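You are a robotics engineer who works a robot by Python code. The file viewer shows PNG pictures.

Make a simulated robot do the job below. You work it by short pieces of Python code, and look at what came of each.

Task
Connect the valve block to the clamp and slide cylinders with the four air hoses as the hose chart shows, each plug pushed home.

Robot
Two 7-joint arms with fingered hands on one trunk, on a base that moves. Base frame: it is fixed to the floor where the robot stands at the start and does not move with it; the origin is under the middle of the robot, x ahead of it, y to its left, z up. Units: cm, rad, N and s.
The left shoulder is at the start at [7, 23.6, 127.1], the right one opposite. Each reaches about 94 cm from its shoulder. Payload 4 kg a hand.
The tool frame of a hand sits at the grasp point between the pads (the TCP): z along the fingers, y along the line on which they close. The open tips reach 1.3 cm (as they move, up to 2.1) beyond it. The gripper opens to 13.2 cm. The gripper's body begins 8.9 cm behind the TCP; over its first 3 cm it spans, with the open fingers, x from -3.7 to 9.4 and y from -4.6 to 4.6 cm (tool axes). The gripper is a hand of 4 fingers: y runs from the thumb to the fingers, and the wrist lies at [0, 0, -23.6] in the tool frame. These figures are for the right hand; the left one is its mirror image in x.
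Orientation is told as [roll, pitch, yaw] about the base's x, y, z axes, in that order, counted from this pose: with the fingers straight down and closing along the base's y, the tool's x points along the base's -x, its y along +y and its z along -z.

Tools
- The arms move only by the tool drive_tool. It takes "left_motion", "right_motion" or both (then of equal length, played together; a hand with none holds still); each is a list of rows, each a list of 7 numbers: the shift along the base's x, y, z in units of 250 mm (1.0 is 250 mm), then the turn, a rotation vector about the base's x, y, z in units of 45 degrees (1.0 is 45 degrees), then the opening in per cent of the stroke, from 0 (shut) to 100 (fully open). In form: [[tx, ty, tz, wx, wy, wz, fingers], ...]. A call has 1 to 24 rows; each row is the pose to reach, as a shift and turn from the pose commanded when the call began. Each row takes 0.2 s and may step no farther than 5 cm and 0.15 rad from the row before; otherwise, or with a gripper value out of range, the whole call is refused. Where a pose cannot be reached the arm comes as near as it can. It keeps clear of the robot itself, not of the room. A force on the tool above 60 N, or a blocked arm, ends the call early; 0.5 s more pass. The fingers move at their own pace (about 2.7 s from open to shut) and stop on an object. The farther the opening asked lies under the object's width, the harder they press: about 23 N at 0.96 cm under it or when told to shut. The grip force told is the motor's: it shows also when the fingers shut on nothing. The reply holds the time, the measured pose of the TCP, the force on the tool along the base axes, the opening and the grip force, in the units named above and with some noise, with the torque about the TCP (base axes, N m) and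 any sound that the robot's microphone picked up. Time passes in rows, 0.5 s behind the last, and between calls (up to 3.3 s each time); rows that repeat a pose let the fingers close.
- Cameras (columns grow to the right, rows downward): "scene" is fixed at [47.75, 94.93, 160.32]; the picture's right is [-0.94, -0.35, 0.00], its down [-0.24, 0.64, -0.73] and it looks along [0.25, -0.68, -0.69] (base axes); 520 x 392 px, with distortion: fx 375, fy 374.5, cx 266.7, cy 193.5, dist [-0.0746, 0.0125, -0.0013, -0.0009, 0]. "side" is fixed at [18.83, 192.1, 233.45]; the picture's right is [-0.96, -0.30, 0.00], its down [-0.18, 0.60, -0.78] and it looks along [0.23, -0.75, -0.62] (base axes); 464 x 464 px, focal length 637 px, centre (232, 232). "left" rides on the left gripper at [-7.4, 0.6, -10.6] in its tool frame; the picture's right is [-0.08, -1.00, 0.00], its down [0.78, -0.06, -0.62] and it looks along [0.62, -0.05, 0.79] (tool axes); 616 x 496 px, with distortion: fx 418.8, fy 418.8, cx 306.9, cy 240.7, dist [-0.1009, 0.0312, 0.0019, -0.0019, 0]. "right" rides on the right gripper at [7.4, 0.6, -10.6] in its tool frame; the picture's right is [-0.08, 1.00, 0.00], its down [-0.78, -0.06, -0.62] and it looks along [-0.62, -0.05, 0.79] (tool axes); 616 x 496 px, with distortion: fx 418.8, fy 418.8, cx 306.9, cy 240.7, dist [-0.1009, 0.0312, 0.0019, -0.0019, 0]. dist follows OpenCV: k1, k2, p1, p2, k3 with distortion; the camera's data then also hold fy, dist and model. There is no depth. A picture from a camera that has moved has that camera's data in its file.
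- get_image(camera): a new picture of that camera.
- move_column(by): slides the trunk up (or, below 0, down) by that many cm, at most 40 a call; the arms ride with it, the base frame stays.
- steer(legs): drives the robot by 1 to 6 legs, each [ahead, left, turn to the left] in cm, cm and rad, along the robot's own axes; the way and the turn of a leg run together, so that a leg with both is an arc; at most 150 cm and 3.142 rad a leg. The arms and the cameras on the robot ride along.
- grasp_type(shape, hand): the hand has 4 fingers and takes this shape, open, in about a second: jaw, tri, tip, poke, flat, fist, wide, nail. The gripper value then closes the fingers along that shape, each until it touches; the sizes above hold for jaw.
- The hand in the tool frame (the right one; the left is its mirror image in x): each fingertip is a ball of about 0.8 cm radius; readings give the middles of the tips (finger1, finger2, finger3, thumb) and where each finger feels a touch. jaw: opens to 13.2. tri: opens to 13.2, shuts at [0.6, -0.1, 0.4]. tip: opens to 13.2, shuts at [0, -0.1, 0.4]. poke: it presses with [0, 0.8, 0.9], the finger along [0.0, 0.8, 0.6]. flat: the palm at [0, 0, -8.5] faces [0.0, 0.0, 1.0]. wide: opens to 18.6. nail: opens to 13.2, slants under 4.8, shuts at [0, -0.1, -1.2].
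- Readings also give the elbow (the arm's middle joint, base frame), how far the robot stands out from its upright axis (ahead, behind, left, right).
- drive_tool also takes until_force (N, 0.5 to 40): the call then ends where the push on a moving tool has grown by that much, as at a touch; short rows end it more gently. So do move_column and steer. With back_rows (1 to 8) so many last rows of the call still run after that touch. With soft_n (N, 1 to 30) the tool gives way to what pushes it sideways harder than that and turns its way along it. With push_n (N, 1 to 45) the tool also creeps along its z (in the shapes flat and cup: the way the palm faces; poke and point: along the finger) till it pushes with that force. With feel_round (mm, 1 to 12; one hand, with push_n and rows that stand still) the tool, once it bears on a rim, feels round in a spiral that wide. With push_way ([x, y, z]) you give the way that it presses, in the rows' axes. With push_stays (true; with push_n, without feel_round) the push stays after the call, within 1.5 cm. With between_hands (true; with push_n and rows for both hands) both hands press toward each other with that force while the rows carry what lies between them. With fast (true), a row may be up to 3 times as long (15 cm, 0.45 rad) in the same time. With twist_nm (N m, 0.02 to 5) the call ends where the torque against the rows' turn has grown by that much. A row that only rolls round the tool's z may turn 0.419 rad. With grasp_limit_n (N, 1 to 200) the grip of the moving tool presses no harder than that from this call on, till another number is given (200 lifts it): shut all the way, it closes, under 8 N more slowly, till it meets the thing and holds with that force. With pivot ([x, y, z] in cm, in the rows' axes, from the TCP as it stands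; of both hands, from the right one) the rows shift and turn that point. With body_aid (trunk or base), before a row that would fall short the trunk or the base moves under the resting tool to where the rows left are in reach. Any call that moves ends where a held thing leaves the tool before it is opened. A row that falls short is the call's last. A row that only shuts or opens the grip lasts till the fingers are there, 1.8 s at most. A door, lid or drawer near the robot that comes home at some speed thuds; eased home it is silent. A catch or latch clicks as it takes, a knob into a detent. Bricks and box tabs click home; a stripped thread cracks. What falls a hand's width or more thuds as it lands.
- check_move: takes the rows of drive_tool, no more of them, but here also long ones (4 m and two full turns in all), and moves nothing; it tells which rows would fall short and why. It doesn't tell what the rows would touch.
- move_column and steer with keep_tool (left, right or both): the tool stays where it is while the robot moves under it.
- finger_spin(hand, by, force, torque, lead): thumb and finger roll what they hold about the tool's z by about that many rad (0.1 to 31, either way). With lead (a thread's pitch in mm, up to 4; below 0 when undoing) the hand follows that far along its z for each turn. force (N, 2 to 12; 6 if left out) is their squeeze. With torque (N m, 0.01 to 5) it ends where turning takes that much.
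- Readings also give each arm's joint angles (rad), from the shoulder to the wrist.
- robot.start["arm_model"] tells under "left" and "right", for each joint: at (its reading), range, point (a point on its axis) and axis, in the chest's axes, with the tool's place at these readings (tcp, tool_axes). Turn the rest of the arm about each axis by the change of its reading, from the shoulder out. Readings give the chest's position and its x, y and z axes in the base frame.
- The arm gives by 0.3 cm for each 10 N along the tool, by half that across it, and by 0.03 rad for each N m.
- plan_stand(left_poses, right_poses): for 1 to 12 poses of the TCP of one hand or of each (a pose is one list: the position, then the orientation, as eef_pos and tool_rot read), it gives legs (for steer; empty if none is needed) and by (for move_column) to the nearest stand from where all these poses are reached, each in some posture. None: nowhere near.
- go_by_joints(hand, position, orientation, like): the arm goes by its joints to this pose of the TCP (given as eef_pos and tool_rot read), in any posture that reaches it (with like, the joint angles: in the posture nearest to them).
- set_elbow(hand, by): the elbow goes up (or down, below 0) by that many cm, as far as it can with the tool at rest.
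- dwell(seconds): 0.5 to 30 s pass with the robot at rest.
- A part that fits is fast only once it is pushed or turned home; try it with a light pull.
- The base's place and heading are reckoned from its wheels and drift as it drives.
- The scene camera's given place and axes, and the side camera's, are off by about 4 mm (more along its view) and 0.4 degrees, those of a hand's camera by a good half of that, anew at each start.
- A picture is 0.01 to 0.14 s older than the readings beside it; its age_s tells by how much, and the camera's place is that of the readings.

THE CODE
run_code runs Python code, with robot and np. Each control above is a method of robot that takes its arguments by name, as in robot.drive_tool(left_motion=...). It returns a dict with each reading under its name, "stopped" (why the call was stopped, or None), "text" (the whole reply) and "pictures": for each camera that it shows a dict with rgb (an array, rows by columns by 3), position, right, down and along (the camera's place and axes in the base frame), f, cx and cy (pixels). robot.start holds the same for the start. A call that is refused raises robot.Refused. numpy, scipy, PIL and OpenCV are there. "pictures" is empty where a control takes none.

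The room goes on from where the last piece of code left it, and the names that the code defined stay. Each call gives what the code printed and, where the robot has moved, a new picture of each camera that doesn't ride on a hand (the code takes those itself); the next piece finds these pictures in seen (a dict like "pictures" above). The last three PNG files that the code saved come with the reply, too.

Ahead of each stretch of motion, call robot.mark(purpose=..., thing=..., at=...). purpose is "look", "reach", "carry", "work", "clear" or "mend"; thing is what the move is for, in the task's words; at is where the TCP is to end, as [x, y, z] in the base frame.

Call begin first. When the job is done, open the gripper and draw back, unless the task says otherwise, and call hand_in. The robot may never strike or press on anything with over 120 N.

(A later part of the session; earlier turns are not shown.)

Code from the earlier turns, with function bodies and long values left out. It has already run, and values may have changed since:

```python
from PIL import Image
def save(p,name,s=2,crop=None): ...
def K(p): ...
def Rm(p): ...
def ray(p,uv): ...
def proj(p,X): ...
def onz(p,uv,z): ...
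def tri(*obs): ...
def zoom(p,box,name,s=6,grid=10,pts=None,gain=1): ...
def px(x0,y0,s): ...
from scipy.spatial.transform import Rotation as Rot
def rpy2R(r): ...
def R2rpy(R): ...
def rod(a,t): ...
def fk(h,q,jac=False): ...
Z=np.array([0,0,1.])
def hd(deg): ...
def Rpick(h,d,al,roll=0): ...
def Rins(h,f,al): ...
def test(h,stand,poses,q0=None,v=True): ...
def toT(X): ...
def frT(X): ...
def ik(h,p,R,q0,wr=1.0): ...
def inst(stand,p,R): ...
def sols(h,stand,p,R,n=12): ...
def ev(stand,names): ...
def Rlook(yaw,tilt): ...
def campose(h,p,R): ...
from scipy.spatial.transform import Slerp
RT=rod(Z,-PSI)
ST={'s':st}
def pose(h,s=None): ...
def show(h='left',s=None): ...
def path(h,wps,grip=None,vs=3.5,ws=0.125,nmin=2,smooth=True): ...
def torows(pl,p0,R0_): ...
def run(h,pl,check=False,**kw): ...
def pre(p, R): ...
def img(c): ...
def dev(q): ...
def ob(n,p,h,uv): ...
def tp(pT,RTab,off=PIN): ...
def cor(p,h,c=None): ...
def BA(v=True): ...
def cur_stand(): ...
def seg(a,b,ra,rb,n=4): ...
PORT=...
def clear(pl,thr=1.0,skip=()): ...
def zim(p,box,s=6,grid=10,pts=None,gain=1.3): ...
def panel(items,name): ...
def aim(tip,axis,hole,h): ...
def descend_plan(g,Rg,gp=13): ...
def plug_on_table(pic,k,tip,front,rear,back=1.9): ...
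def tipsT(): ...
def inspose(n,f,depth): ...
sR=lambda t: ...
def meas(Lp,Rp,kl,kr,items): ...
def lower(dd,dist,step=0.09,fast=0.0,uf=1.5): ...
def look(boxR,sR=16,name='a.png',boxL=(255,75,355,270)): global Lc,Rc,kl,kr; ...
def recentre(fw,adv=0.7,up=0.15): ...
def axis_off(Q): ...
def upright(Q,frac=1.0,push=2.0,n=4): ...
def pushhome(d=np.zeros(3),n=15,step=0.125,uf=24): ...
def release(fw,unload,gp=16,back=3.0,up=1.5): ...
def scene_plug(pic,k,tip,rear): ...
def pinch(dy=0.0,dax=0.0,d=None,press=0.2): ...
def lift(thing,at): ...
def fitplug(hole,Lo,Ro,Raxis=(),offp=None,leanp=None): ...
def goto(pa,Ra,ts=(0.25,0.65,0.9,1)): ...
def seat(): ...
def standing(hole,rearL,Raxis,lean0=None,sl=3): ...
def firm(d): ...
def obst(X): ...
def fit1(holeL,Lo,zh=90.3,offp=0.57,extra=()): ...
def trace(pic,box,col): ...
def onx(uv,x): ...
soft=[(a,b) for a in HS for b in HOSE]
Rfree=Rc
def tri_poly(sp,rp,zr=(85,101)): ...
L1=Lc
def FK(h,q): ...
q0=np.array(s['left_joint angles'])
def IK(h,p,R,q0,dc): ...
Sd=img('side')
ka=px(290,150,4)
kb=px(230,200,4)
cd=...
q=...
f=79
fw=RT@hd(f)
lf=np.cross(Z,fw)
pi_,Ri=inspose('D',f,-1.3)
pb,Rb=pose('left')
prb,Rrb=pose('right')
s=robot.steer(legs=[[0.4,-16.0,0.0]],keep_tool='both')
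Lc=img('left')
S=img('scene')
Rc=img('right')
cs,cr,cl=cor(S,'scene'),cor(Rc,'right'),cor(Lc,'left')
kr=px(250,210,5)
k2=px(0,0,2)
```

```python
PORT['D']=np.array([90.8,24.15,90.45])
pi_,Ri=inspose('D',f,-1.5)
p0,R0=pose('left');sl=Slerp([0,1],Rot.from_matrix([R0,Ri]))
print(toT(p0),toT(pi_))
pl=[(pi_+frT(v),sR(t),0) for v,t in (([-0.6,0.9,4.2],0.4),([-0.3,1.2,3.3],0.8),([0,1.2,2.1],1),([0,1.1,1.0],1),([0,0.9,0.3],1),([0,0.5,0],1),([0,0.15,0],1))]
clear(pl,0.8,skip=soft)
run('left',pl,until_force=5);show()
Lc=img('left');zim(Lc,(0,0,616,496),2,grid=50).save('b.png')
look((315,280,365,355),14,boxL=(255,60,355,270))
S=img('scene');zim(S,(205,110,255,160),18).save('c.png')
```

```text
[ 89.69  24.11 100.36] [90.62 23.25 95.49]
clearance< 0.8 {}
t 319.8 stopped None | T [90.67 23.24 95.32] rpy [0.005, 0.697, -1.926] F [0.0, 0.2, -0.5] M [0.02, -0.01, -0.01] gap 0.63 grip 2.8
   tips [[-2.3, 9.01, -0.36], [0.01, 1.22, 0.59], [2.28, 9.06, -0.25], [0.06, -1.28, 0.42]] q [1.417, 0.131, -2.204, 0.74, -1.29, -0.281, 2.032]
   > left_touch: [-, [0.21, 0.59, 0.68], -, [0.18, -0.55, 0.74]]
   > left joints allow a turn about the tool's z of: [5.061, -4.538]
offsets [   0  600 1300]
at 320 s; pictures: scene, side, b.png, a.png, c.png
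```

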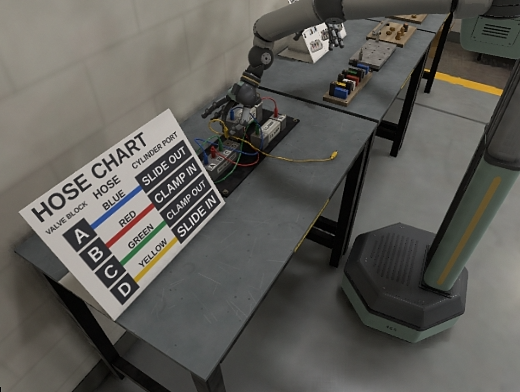

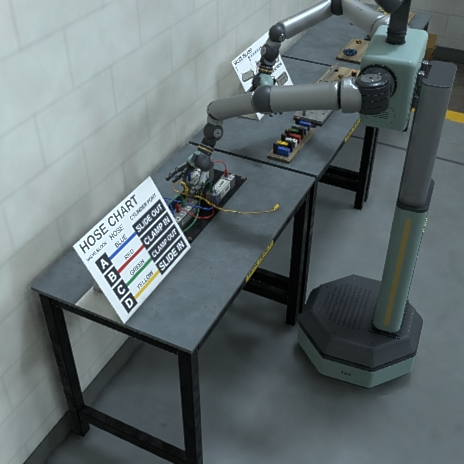

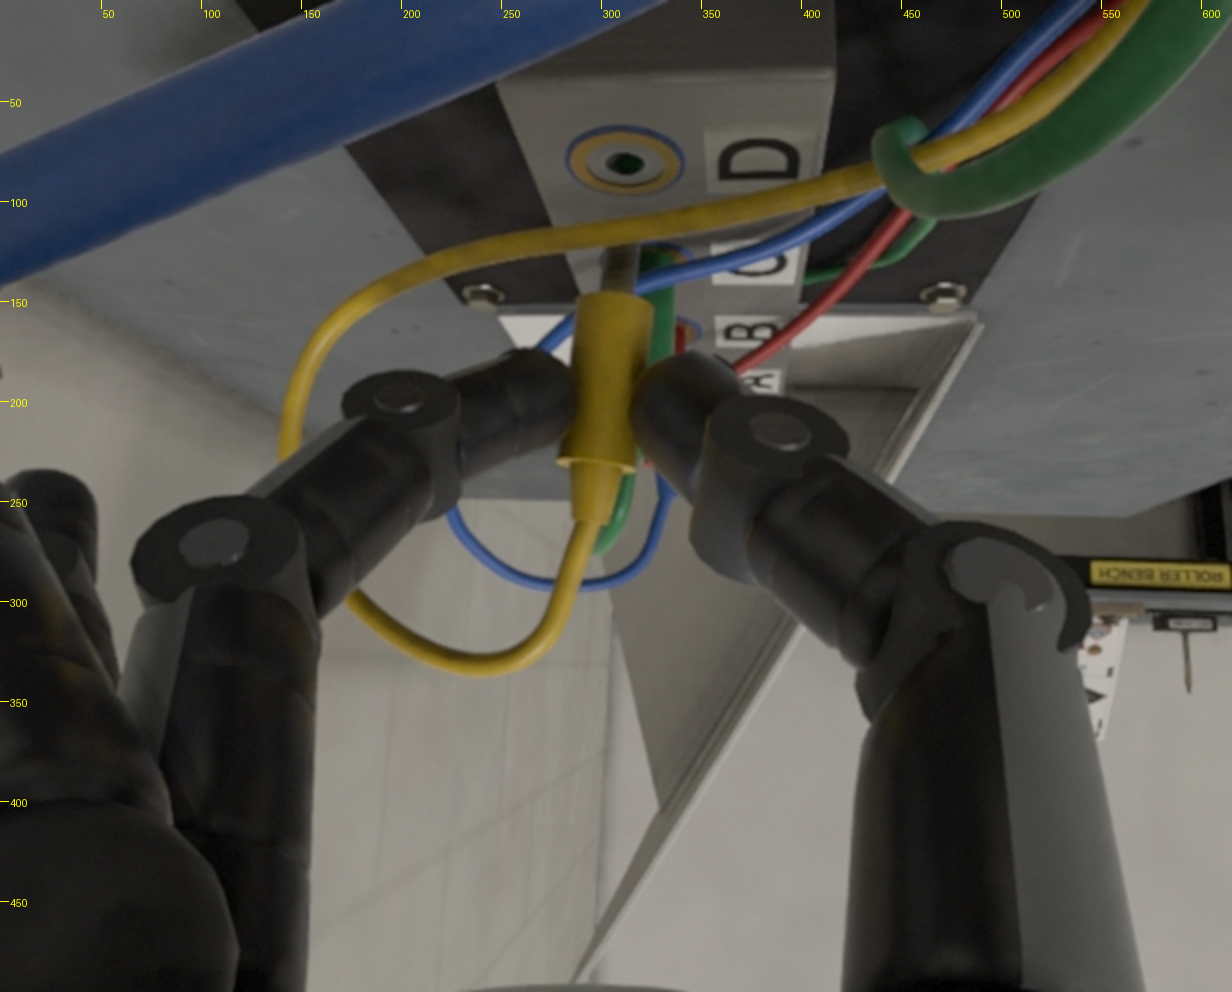

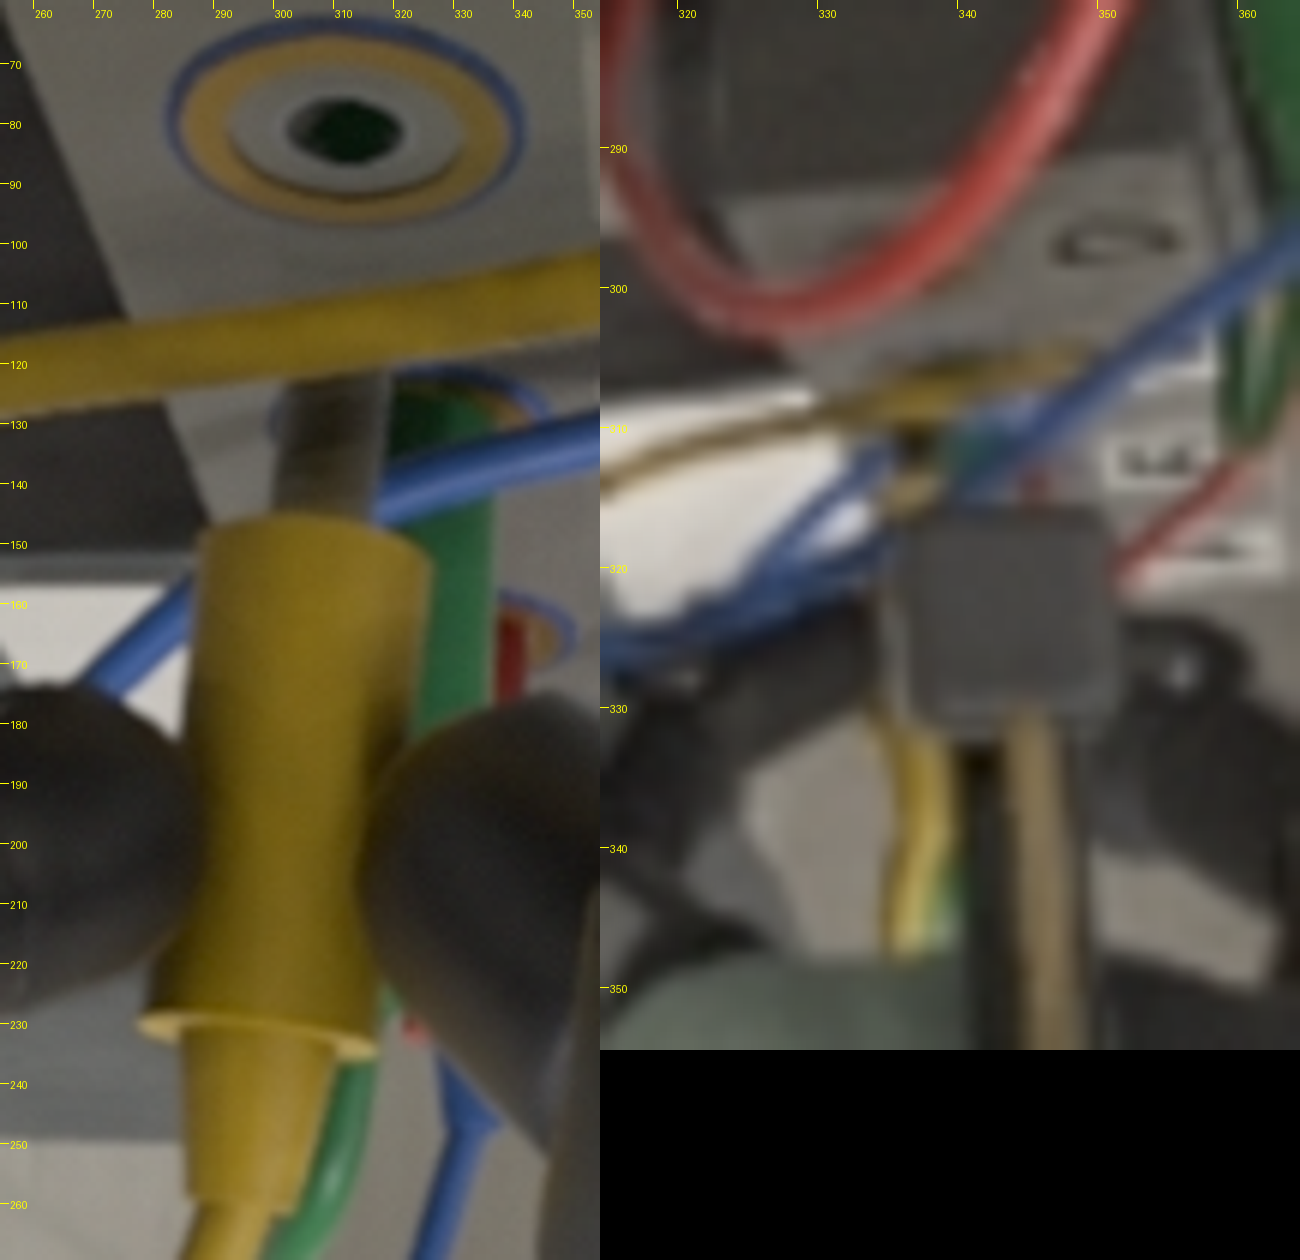

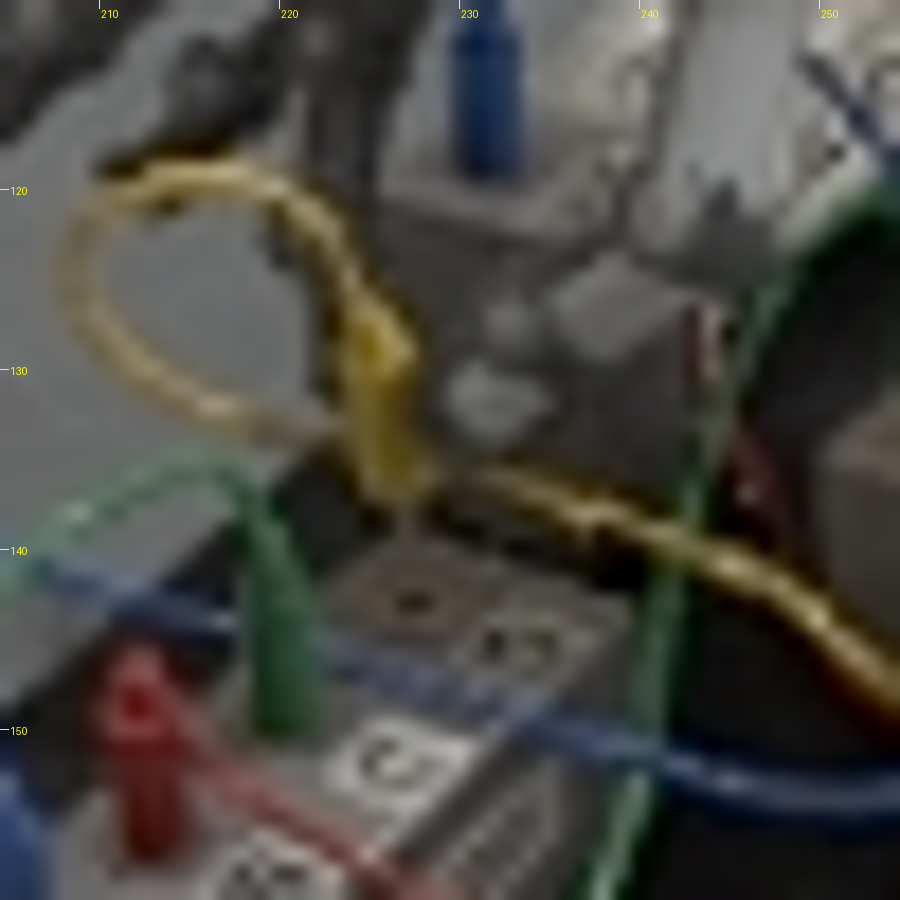

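```python
cl,cs=cor(Lc,'left'),cor(S,'scene');ks=px(205,110,18)
Lo={'front':(315,556),'rear':(258,1036),'cone':(239,1200)}
for zh in (90.3,90.4,90.5,90.6):
    Q=fit1((345,131),Lo,zh=zh,offp=0.48)
    th=np.linspace(0,2*np.pi,90);ring=np.array([proj(cl,Q['hole']+1.0725*np.array([np.cos(t),np.sin(t),0])) for t in th]);ring=(ring+.5-[255,60])*6
    dS=np.array(ks(414,602))-proj(cs,Q['hole']);a=(Q['rear']-Q['tip'])/4.08
    print('  ring',ring.min(0).round(),ring.max(0).round(),'scene',[((np.array(proj(cs,Q['tip']+s*a)+dS)+.5-[205,110])*18).round() for s in (0,1.3,4.08)])
Q=fit1((345,131),Lo,zh=90.45,offp=0.48);dS=np.array(ks(414,602))-proj(cs,Q['hole'])
poly=np.array([px(0,0,2)(*q) for q in [(292,420),(330,320),(430,266),(520,243),(620,229),(740,208),(870,175),(1000,125)]]);D=np.vstack([np.linspace(poly[i],poly[i+1],25) for i in range(len(poly)-1)])
for q in [(215,405),(290,437),(400,463),(500,480),(590,512),(680,545)]:
    uv=np.array(ks(*q))-dS;best=min((np.linalg.norm(D-proj(cl,onz(cs,uv,z)),axis=1).min(),z) for z in np.arange(88,98,0.05));print(q,round(best[0],1),toT(onz(cs,uv,best[1])))
```

```text
hole [90.68 24.39 90.3 ] tip [90.62 24.24 91.82] hole-tip [ 0.06  0.15 -1.52] fwd 0.15 left -0.03 lean [ 2.62 -3.99] fwd lean -3.4 res [ 0.  -0.2  0.   0.1 -0.   0.   0.1 -0.5]
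  ring [162.  19.] [528. 229.] scene [array([414., 527.]), array([409., 462.]), array([396., 319.])]
hole [90.66 24.24 90.4 ] tip [90.62 24.24 91.82] hole-tip [ 0.03 -0.   -1.42] fwd 0.0 left -0.03 lean [ 2.62 -3.99] fwd lean -3.4 res [ 0.  -0.2  0.   0.1 -0.   0.   0.1 -0.5]
  ring [160.  18.] [530. 230.] scene [array([409., 536.]), array([403., 470.]), array([390., 328.])]
hole [90.63 24.09 90.5 ] tip [90.62 24.24 91.82] hole-tip [ 0.01 -0.16 -1.32] fwd -0.15 left -0.04 lean [ 2.62 -3.99] fwd lean -3.4 res [ 0.  -0.2  0.   0.1 -0.   0.   0.1 -0.5]
  ring [158.  16.] [532. 231.] scene [array([403., 545.]), array([398., 479.]), array([385., 336.])]
hole [90.61 23.94 90.6 ] tip [90.62 24.24 91.82] hole-tip [-0.01 -0.31 -1.22] fwd -0.3 left -0.04 lean [ 2.62 -3.99] fwd lean -3.4 res [ 0.  -0.2  0.   0.1 -0.   0.   0.1 -0.5]
  ring [156.  15.] [534. 232.] scene [array([398., 553.]), array([392., 488.]), array([379., 345.])]
hole [90.65 24.16 90.45] tip [90.62 24.24 91.82] hole-tip [ 0.02 -0.08 -1.37] fwd -0.07 left -0.04 lean [ 2.62 -3.99] fwd lean -3.4 res [ 0.  -0.2  0.   0.1 -0.   0.   0.1 -0.5]
(215, 405) 0.9 [94.8  23.88 93.05]
(290, 437) 0.5 [93.5  23.53 92.6 ]
(400, 463) 0.5 [91.49 23.08 92.45]
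(500, 480) 0.7 [89.67 22.67 92.45]
(590, 512) 0.7 [87.98 22.42 92.2 ]
(680, 545) 1.5 [86.36 22.08 91.85]
at 320 s; pictures: none, as the robot has not moved
```

```python
Q=fit1((345,131),Lo,zh=90.46,offp=0.48)
ax=Q['tip']-Q['rear'];ax=ax-0.5*(ax@fw)*fw
pa,Ra=aim(Q['tip'],ax,Q['hole']-0.02*fw,0.5)
clear([(pa-[0,0,0.8],Ra,0),(pa-[0,0,1.8]+0.6*fw,Ra,0)],1.0,skip=soft)
robot.mark(purpose='work',thing='yellow hose plug into port D',at=(pa-[0,0,2.0]).tolist())
goto(pa,Ra)
lower(np.zeros(3),1.5,uf=1.8)
look((315,280,365,355),14,boxL=(255,60,355,270))
S=img('scene');zim(S,(205,110,255,160),18).save('c.png')
```

```text
hole [90.64 24.15 90.46] tip [90.62 24.24 91.82] hole-tip [ 0.02 -0.1  -1.36] fwd -0.09 left -0.04 lean [ 2.62 -3.99] fwd lean -3.4 res [ 0.  -0.2  0.   0.1 -0.   0.   0.1 -0.5]
clearance< 1.0 {}
t 321.0 stopped None | T [90.59 23.31 94.58] rpy [0.077, 0.667, -1.885] F [0.2, -0.4, 0.4] M [0.02, 0.01, 0.01] gap 0.63 grip 3.2
   tips [[-2.3, 9.01, -0.36], [0.02, 1.04, 0.54], [2.28, 9.06, -0.25], [0.06, -1.28, 0.42]] q [1.431, 0.195, -2.182, 0.848, -1.246, -0.326, 2.087]
   > left_touch: [-, [0.22, 0.62, 0.53], -, [0.18, -0.59, 0.72]]
   > left joints allow a turn about the tool's z of: [5.236, -4.538]
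t 323.7 stopped stopped in row 11 (left hand): the force on the tool changed by as much as was asked; the commanded pose now lies on the row's line, as far along as the tool got | T [90.59 23.28 93.92] rpy [0.077, 0.667, -1.885] F [-0.3, 0.3, 0.5] M [0.01, -0.02, -0.02] gap 0.6 grip 2.9
   tips [[-2.3, 9.01, -0.36], [0.02, 1.04, 0.54], [2.28, 9.06, -0.25], [0.06, -1.28, 0.42]] q [1.414, 0.185, -2.183, 0.819, -1.234, -0.325, 2.077]
   > left_touch: [-, [0.24, 0.58, 0.56], -, [0.17, -0.58, 0.71]]
   > left joints allow a turn about the tool's z of: [5.236, -4.538]
   > stopped in row 11 (left hand): the force on the tool changed by as much as was asked; the commanded pose now lies on the row's line, as far along as the tool got
went [-0.   -0.03 -0.66]
offsets [   0  600 1300]
at 324 s; pictures: scene, side, a.png, c.png
```

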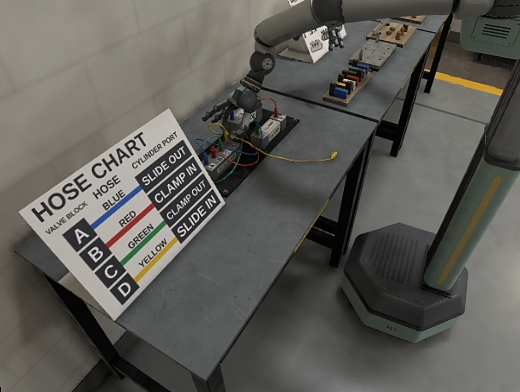

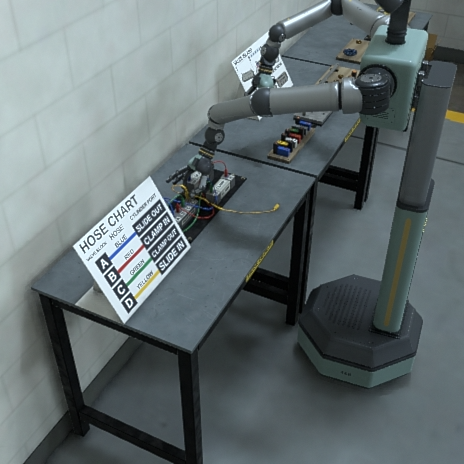

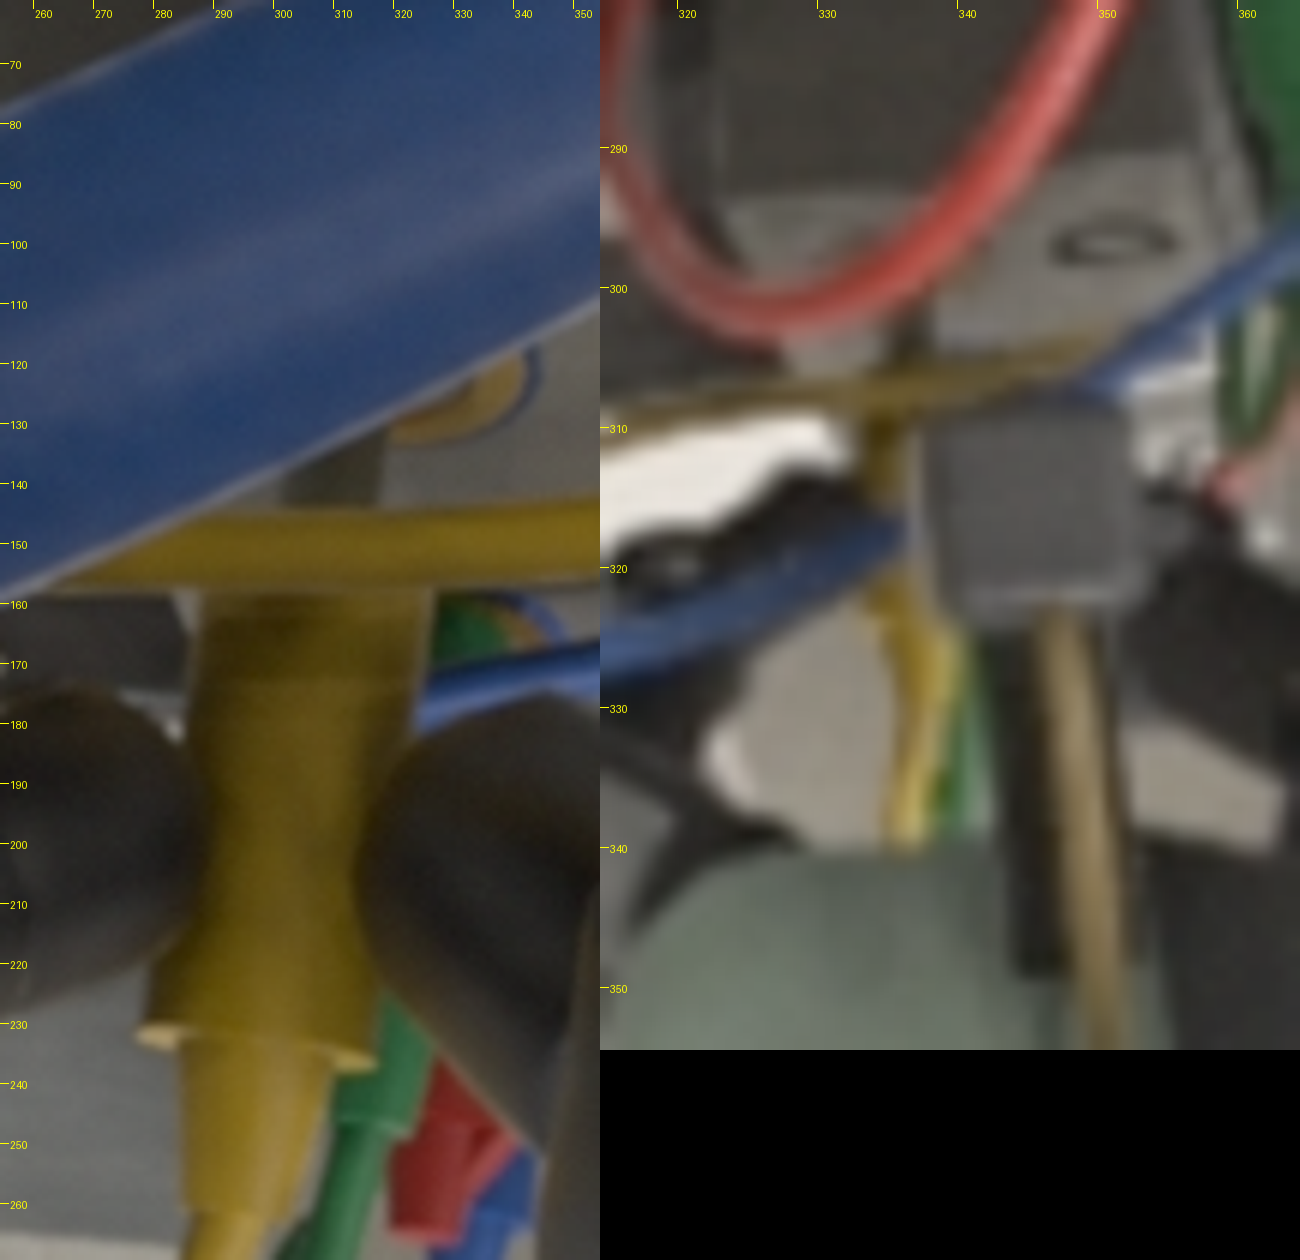

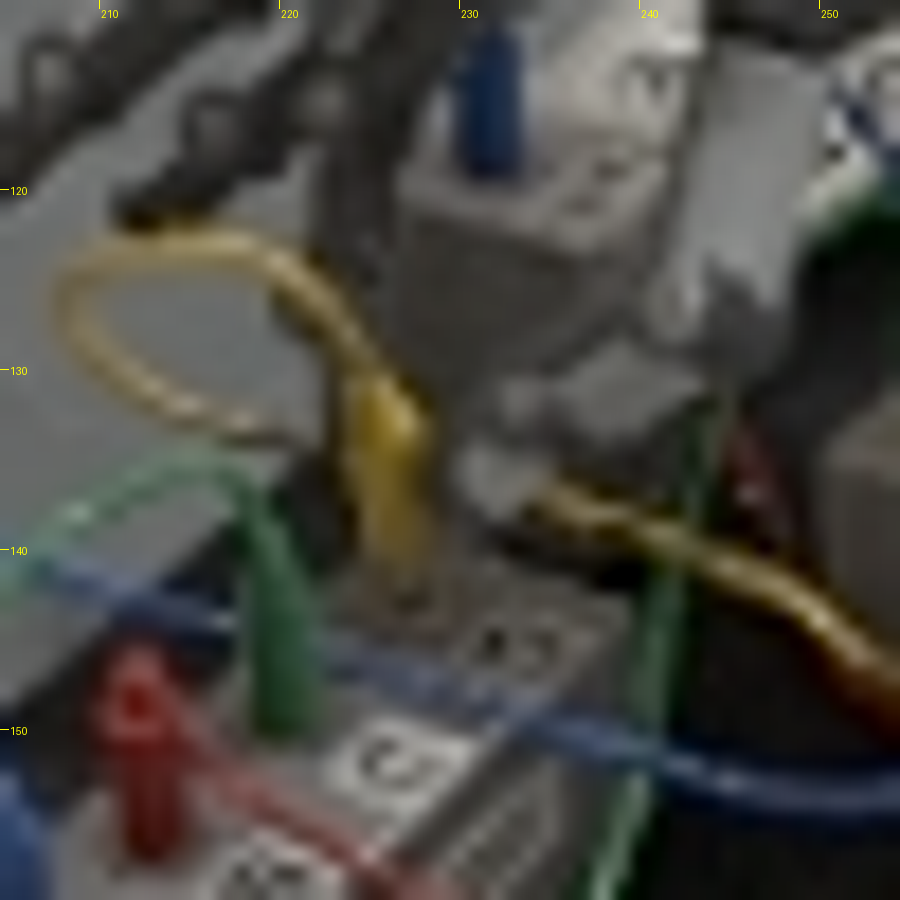

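```python
ims=[img('left') for _ in range(3)];La=dict(ims[0]);La['rgb']=np.mean([i['rgb'] for i in ims],0).astype(np.uint8)
zim(La,(290,105,355,150),16,gain=1.6).save('a.png')
ims=[img('scene') for _ in range(6)];Sa=dict(ims[0]);Sa['rgb']=np.mean([i['rgb'] for i in ims],0).astype(np.uint8)
zim(Sa,(216,126,238,153),32,gain=1.6).save('b.png')
ims=[img('right') for _ in range(4)];Ra_=dict(ims[0]);Ra_['rgb']=np.mean([i['rgb'] for i in ims],0).astype(np.uint8)
zim(Ra_,(322,288,352,315),30,gain=1.4).save('c.png')
```

```text
at 324 s; pictures: a.png, b.png, c.png
```

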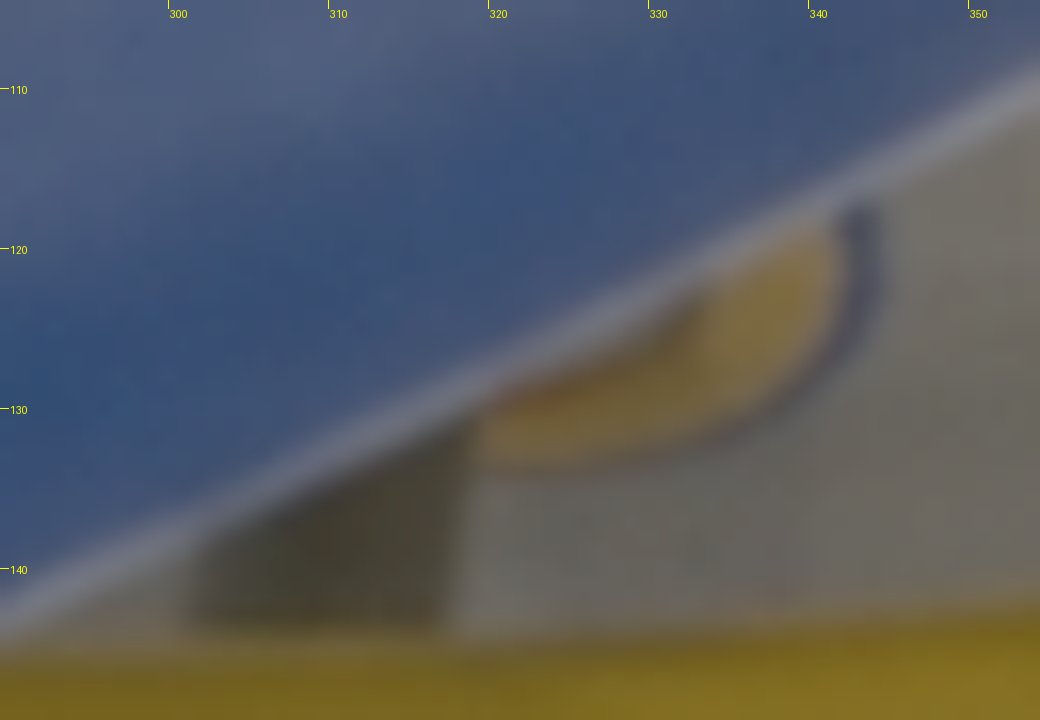

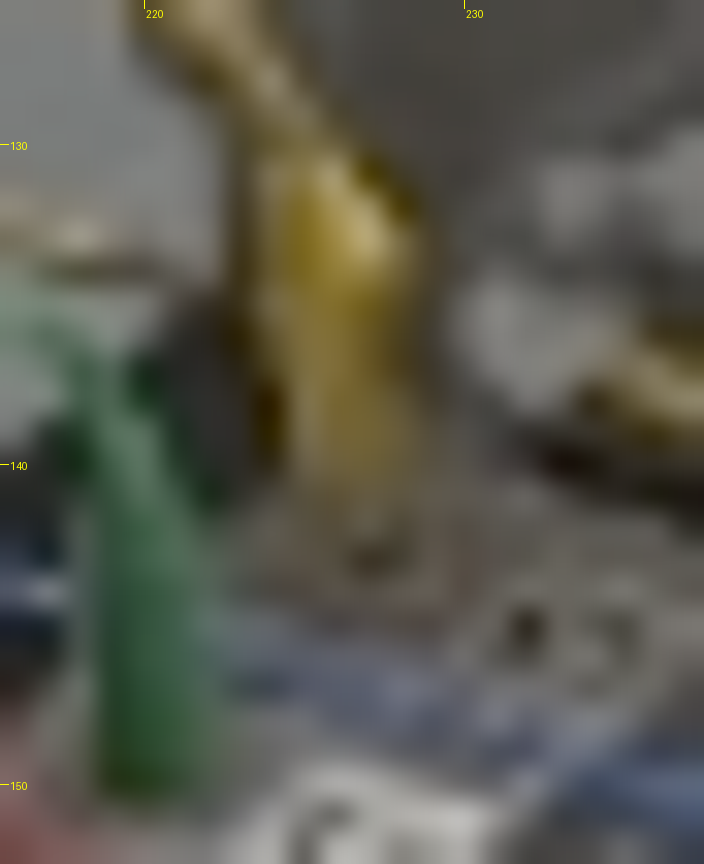

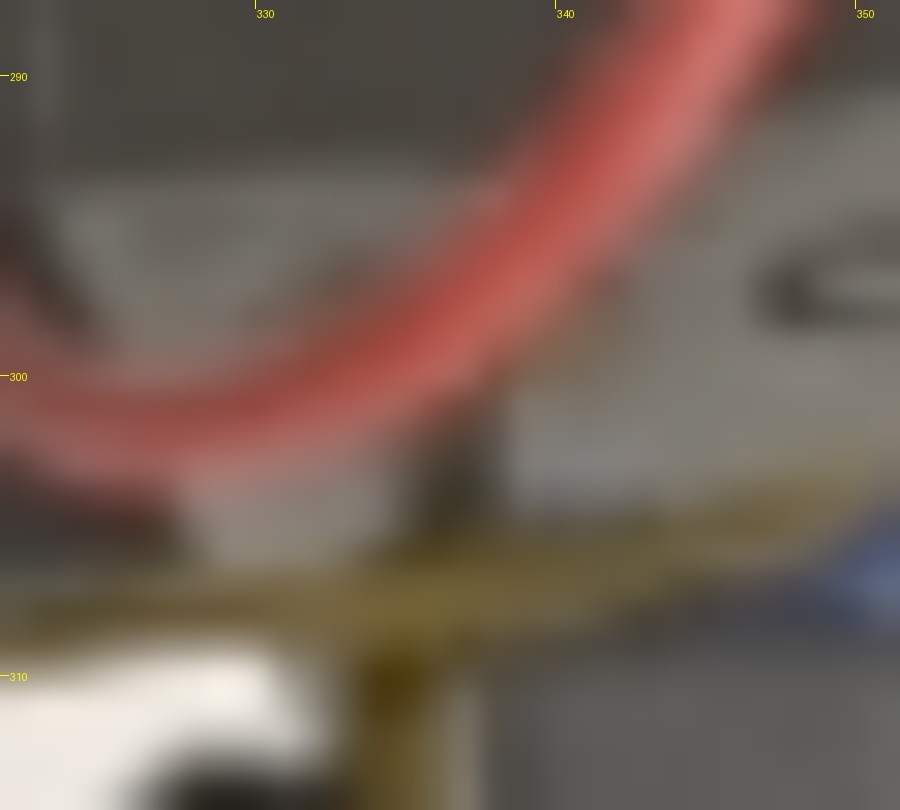

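```python
p,R=pose('left');dd=0.12*lf+0.08*fw
pl=[(p+dd*0.6+[0,0,0.04],R,0),(p+dd,R,0)]+[(p+dd-[0,0,0.08*i],R,0) for i in range(1,10)]
run('left',pl,until_force=2.0);show();print('went',toT(pose('left')[0]-p))
look((315,280,365,355),14,boxL=(255,60,355,270))
```

```text
t 326.2 stopped stopped in row 10 (left hand): the force on the tool changed by as much as was asked; the commanded pose now lies on the row's line, as far along as the tool got | T [90.48 23.44 93.6 ] rpy [0.077, 0.667, -1.885] F [-1.4, -0.1, 1.0] M [-0.01, -0.03, -0.01] gap 0.6 grip 2.6
   tips [[-2.3, 9.01, -0.36], [0.02, 1.04, 0.54], [2.28, 9.06, -0.25], [0.06, -1.28, 0.42]] q [1.408, 0.188, -2.182, 0.822, -1.23, -0.332, 2.077]
   > left_touch: [-, [0.17, 0.51, 0.71], -, [0.21, -0.63, 0.58]]
   > left joints allow a turn about the tool's z of: [5.236, -4.538]
   > stopped in row 10 (left hand): the force on the tool changed by as much as was asked; the commanded pose now lies on the row's line, as far along as the tool got
went [-0.11  0.15 -0.32]
offsets [   0  600 1300]
at 326 s; pictures: scene, side, a.png
```

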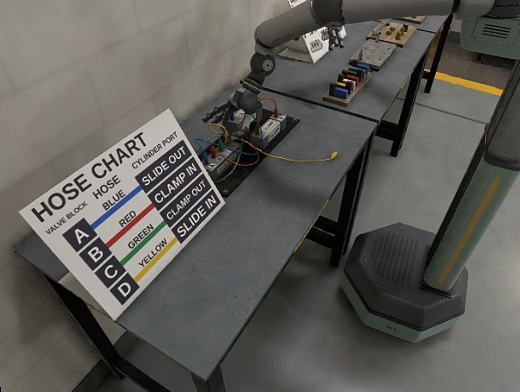

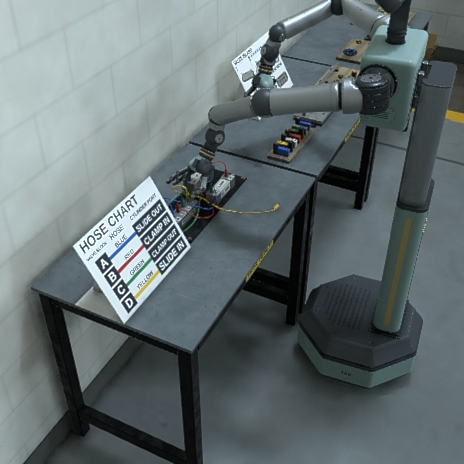

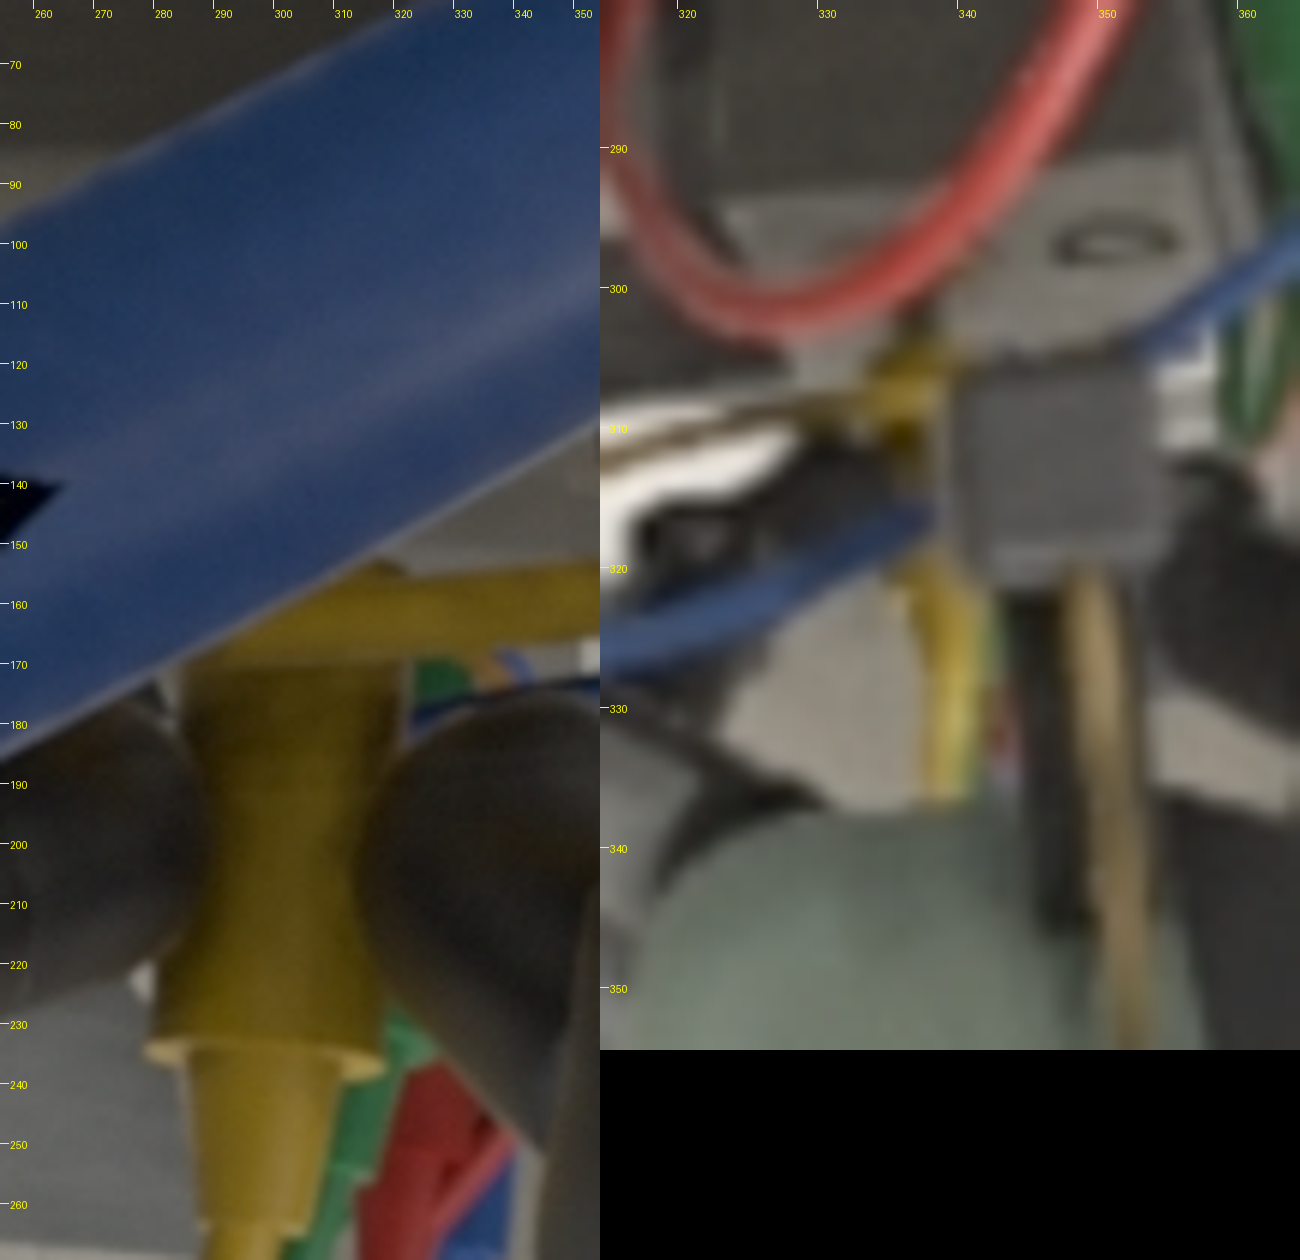

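```python
def avg(cam,n):
    ims=[img(cam) for _ in range(n)];o=dict(ims[0]);o['rgb']=np.mean([i['rgb'] for i in ims],0).astype(np.uint8);return o
Sb=avg('scene',6);Rb_=avg('right',4)
def side2(a,b,name):
    im=Image.new('RGB',(a.width+b.width,max(a.height,b.height)));im.paste(a,(0,0));im.paste(b,(a.width,0));im.save(name)
side2(zim(Sa,(216,126,236,153),30,gain=1.6,grid=2),zim(Sb,(216,126,236,153),30,gain=1.6,grid=2),'a.png')
side2(zim(Ra_,(326,292,346,326),30,gain=1.4,grid=2),zim(Rb_,(326,292,346,326),30,gain=1.4,grid=2),'b.png')
```

```text
at 326 s; pictures: a.png, b.png
```

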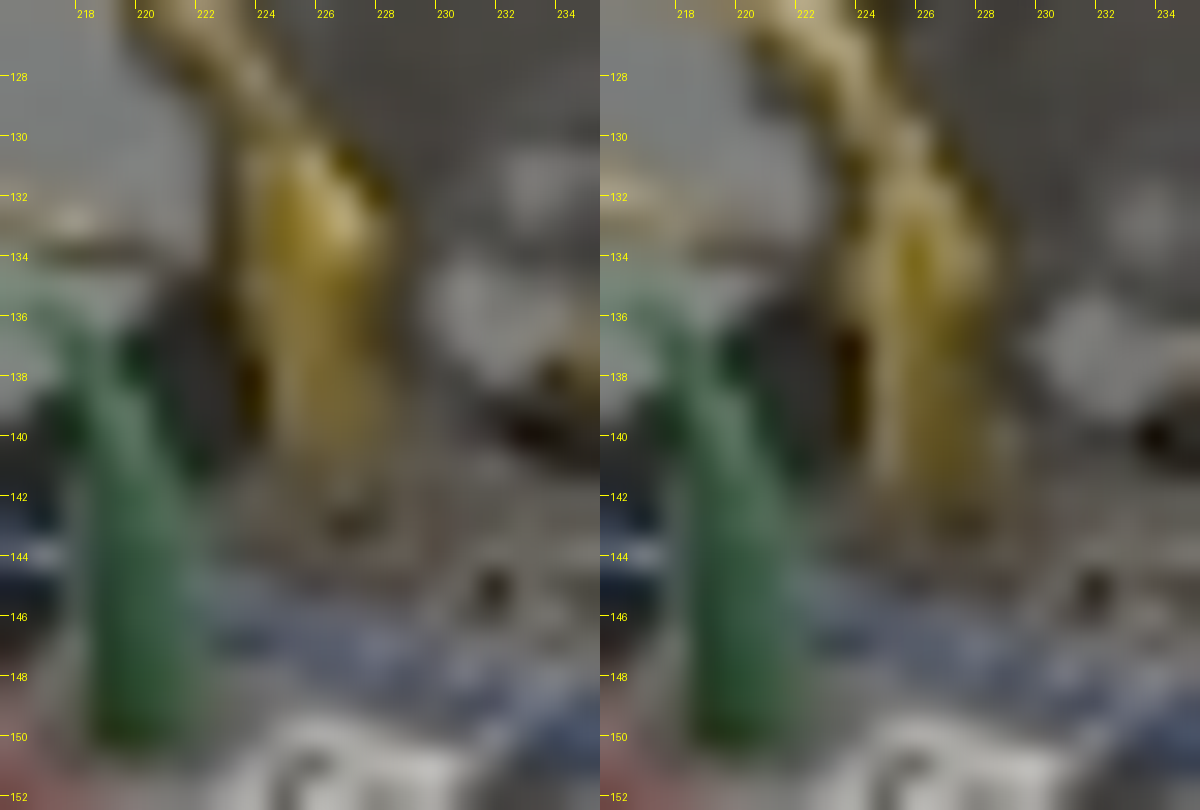

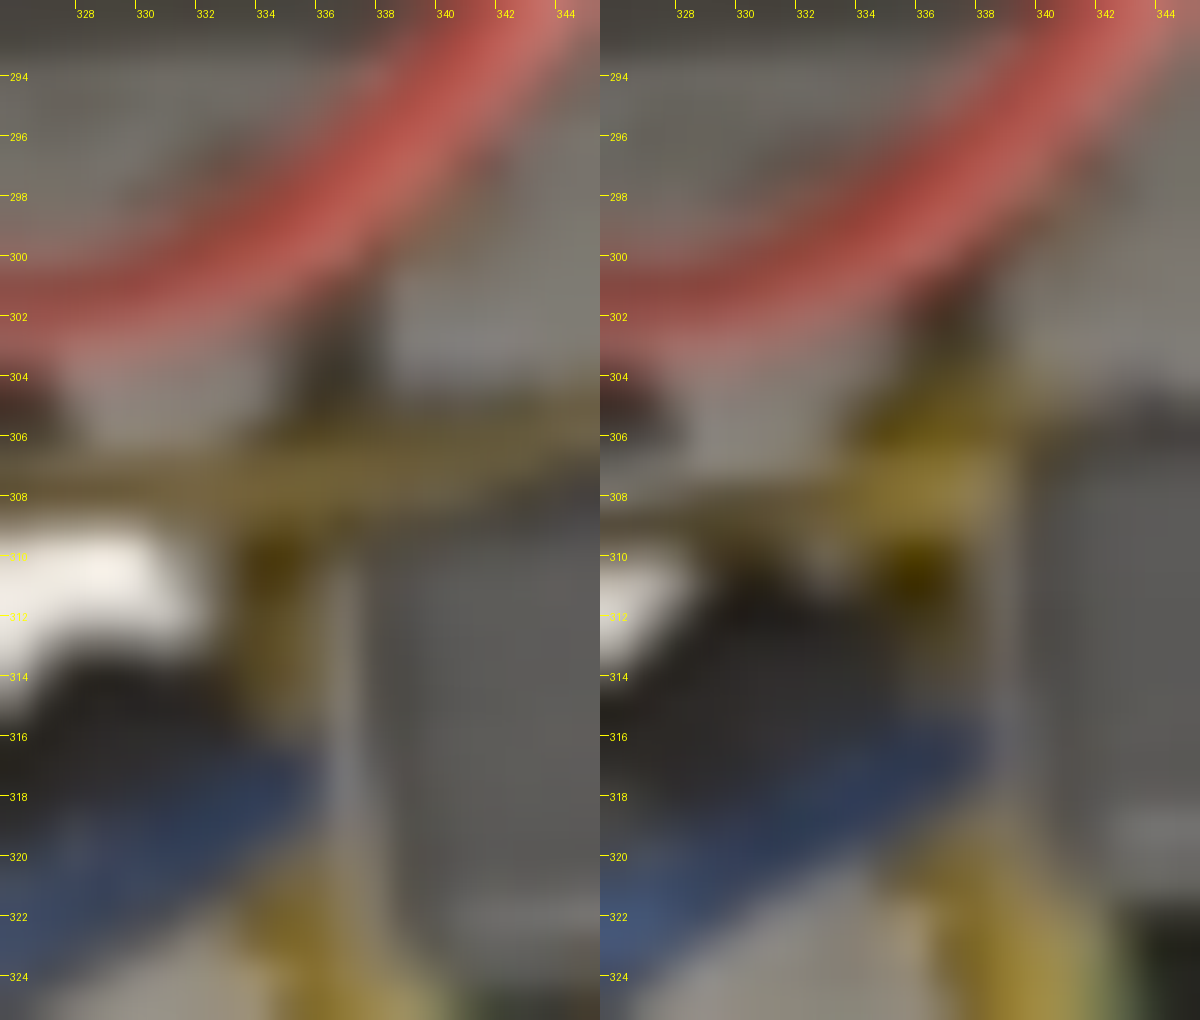

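```python
p,R=pose('left');run('left',[(p-0.05*lf-[0,0,0.09*i],R,0) for i in range(1,5)],until_force=1.8);show()
p,R=pose('left');dd=0.6*fw-0.06*lf+[0,0,0.3]
run('left',[(p+[0,0,0.05],R,11),(p+0.6*dd,R,11),(p+dd,R,11),(p+dd,R,11)]);show()
look((315,280,365,355),14,boxL=(255,60,355,270))
Sb=avg('scene',4);zim(Sb,(214,120,244,153),26,gain=1.6,grid=2).save('b.png')
```

```text
t 327.5 stopped stopped in row 4 (left hand): the force on the tool changed by as much as was asked; the commanded pose now lies on the row's line, as far along as the tool got | T [90.47 23.38 93.58] rpy [0.077, 0.667, -1.885] F [1.0, 0.7, 1.6] M [0.0, 0.01, -0.03] gap 0.6 grip 3.3
   tips [[-2.32, 9.14, -0.28], [0.02, 1.04, 0.54], [2.28, 9.06, -0.25], [0.06, -1.28, 0.42]] q [1.407, 0.188, -2.18, 0.822, -1.23, -0.333, 2.079]
   > left_touch: [-, [0.22, 0.54, 0.56], -, [0.26, -0.62, 0.64]]
   > left joints allow a turn about the tool's z of: [5.236, -4.538]
   > stopped in row 4 (left hand): the force on the tool changed by as much as was asked; the commanded pose now lies on the row's line, as far along as the tool got
t 329.3 stopped None | T [90.56 24.11 94.06] rpy [0.077, 0.667, -1.885] F [0.9, 0.1, -0.2] M [-0.01, 0.03, 0.02] gap 1.47 grip 0.1
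   tips [[-2.4, 10.05, -1.11], [0.0, 1.43, 0.49], [2.26, 10.31, -1.18], [0.03, -1.69, 0.31]] q [1.415, 0.199, -2.18, 0.819, -1.225, -0.328, 2.063]
   > left joints allow a turn about the tool's z of: [5.236, -4.538]
offsets [   0  600 1300]
at 329 s; pictures: scene, side, a.png, b.png
```

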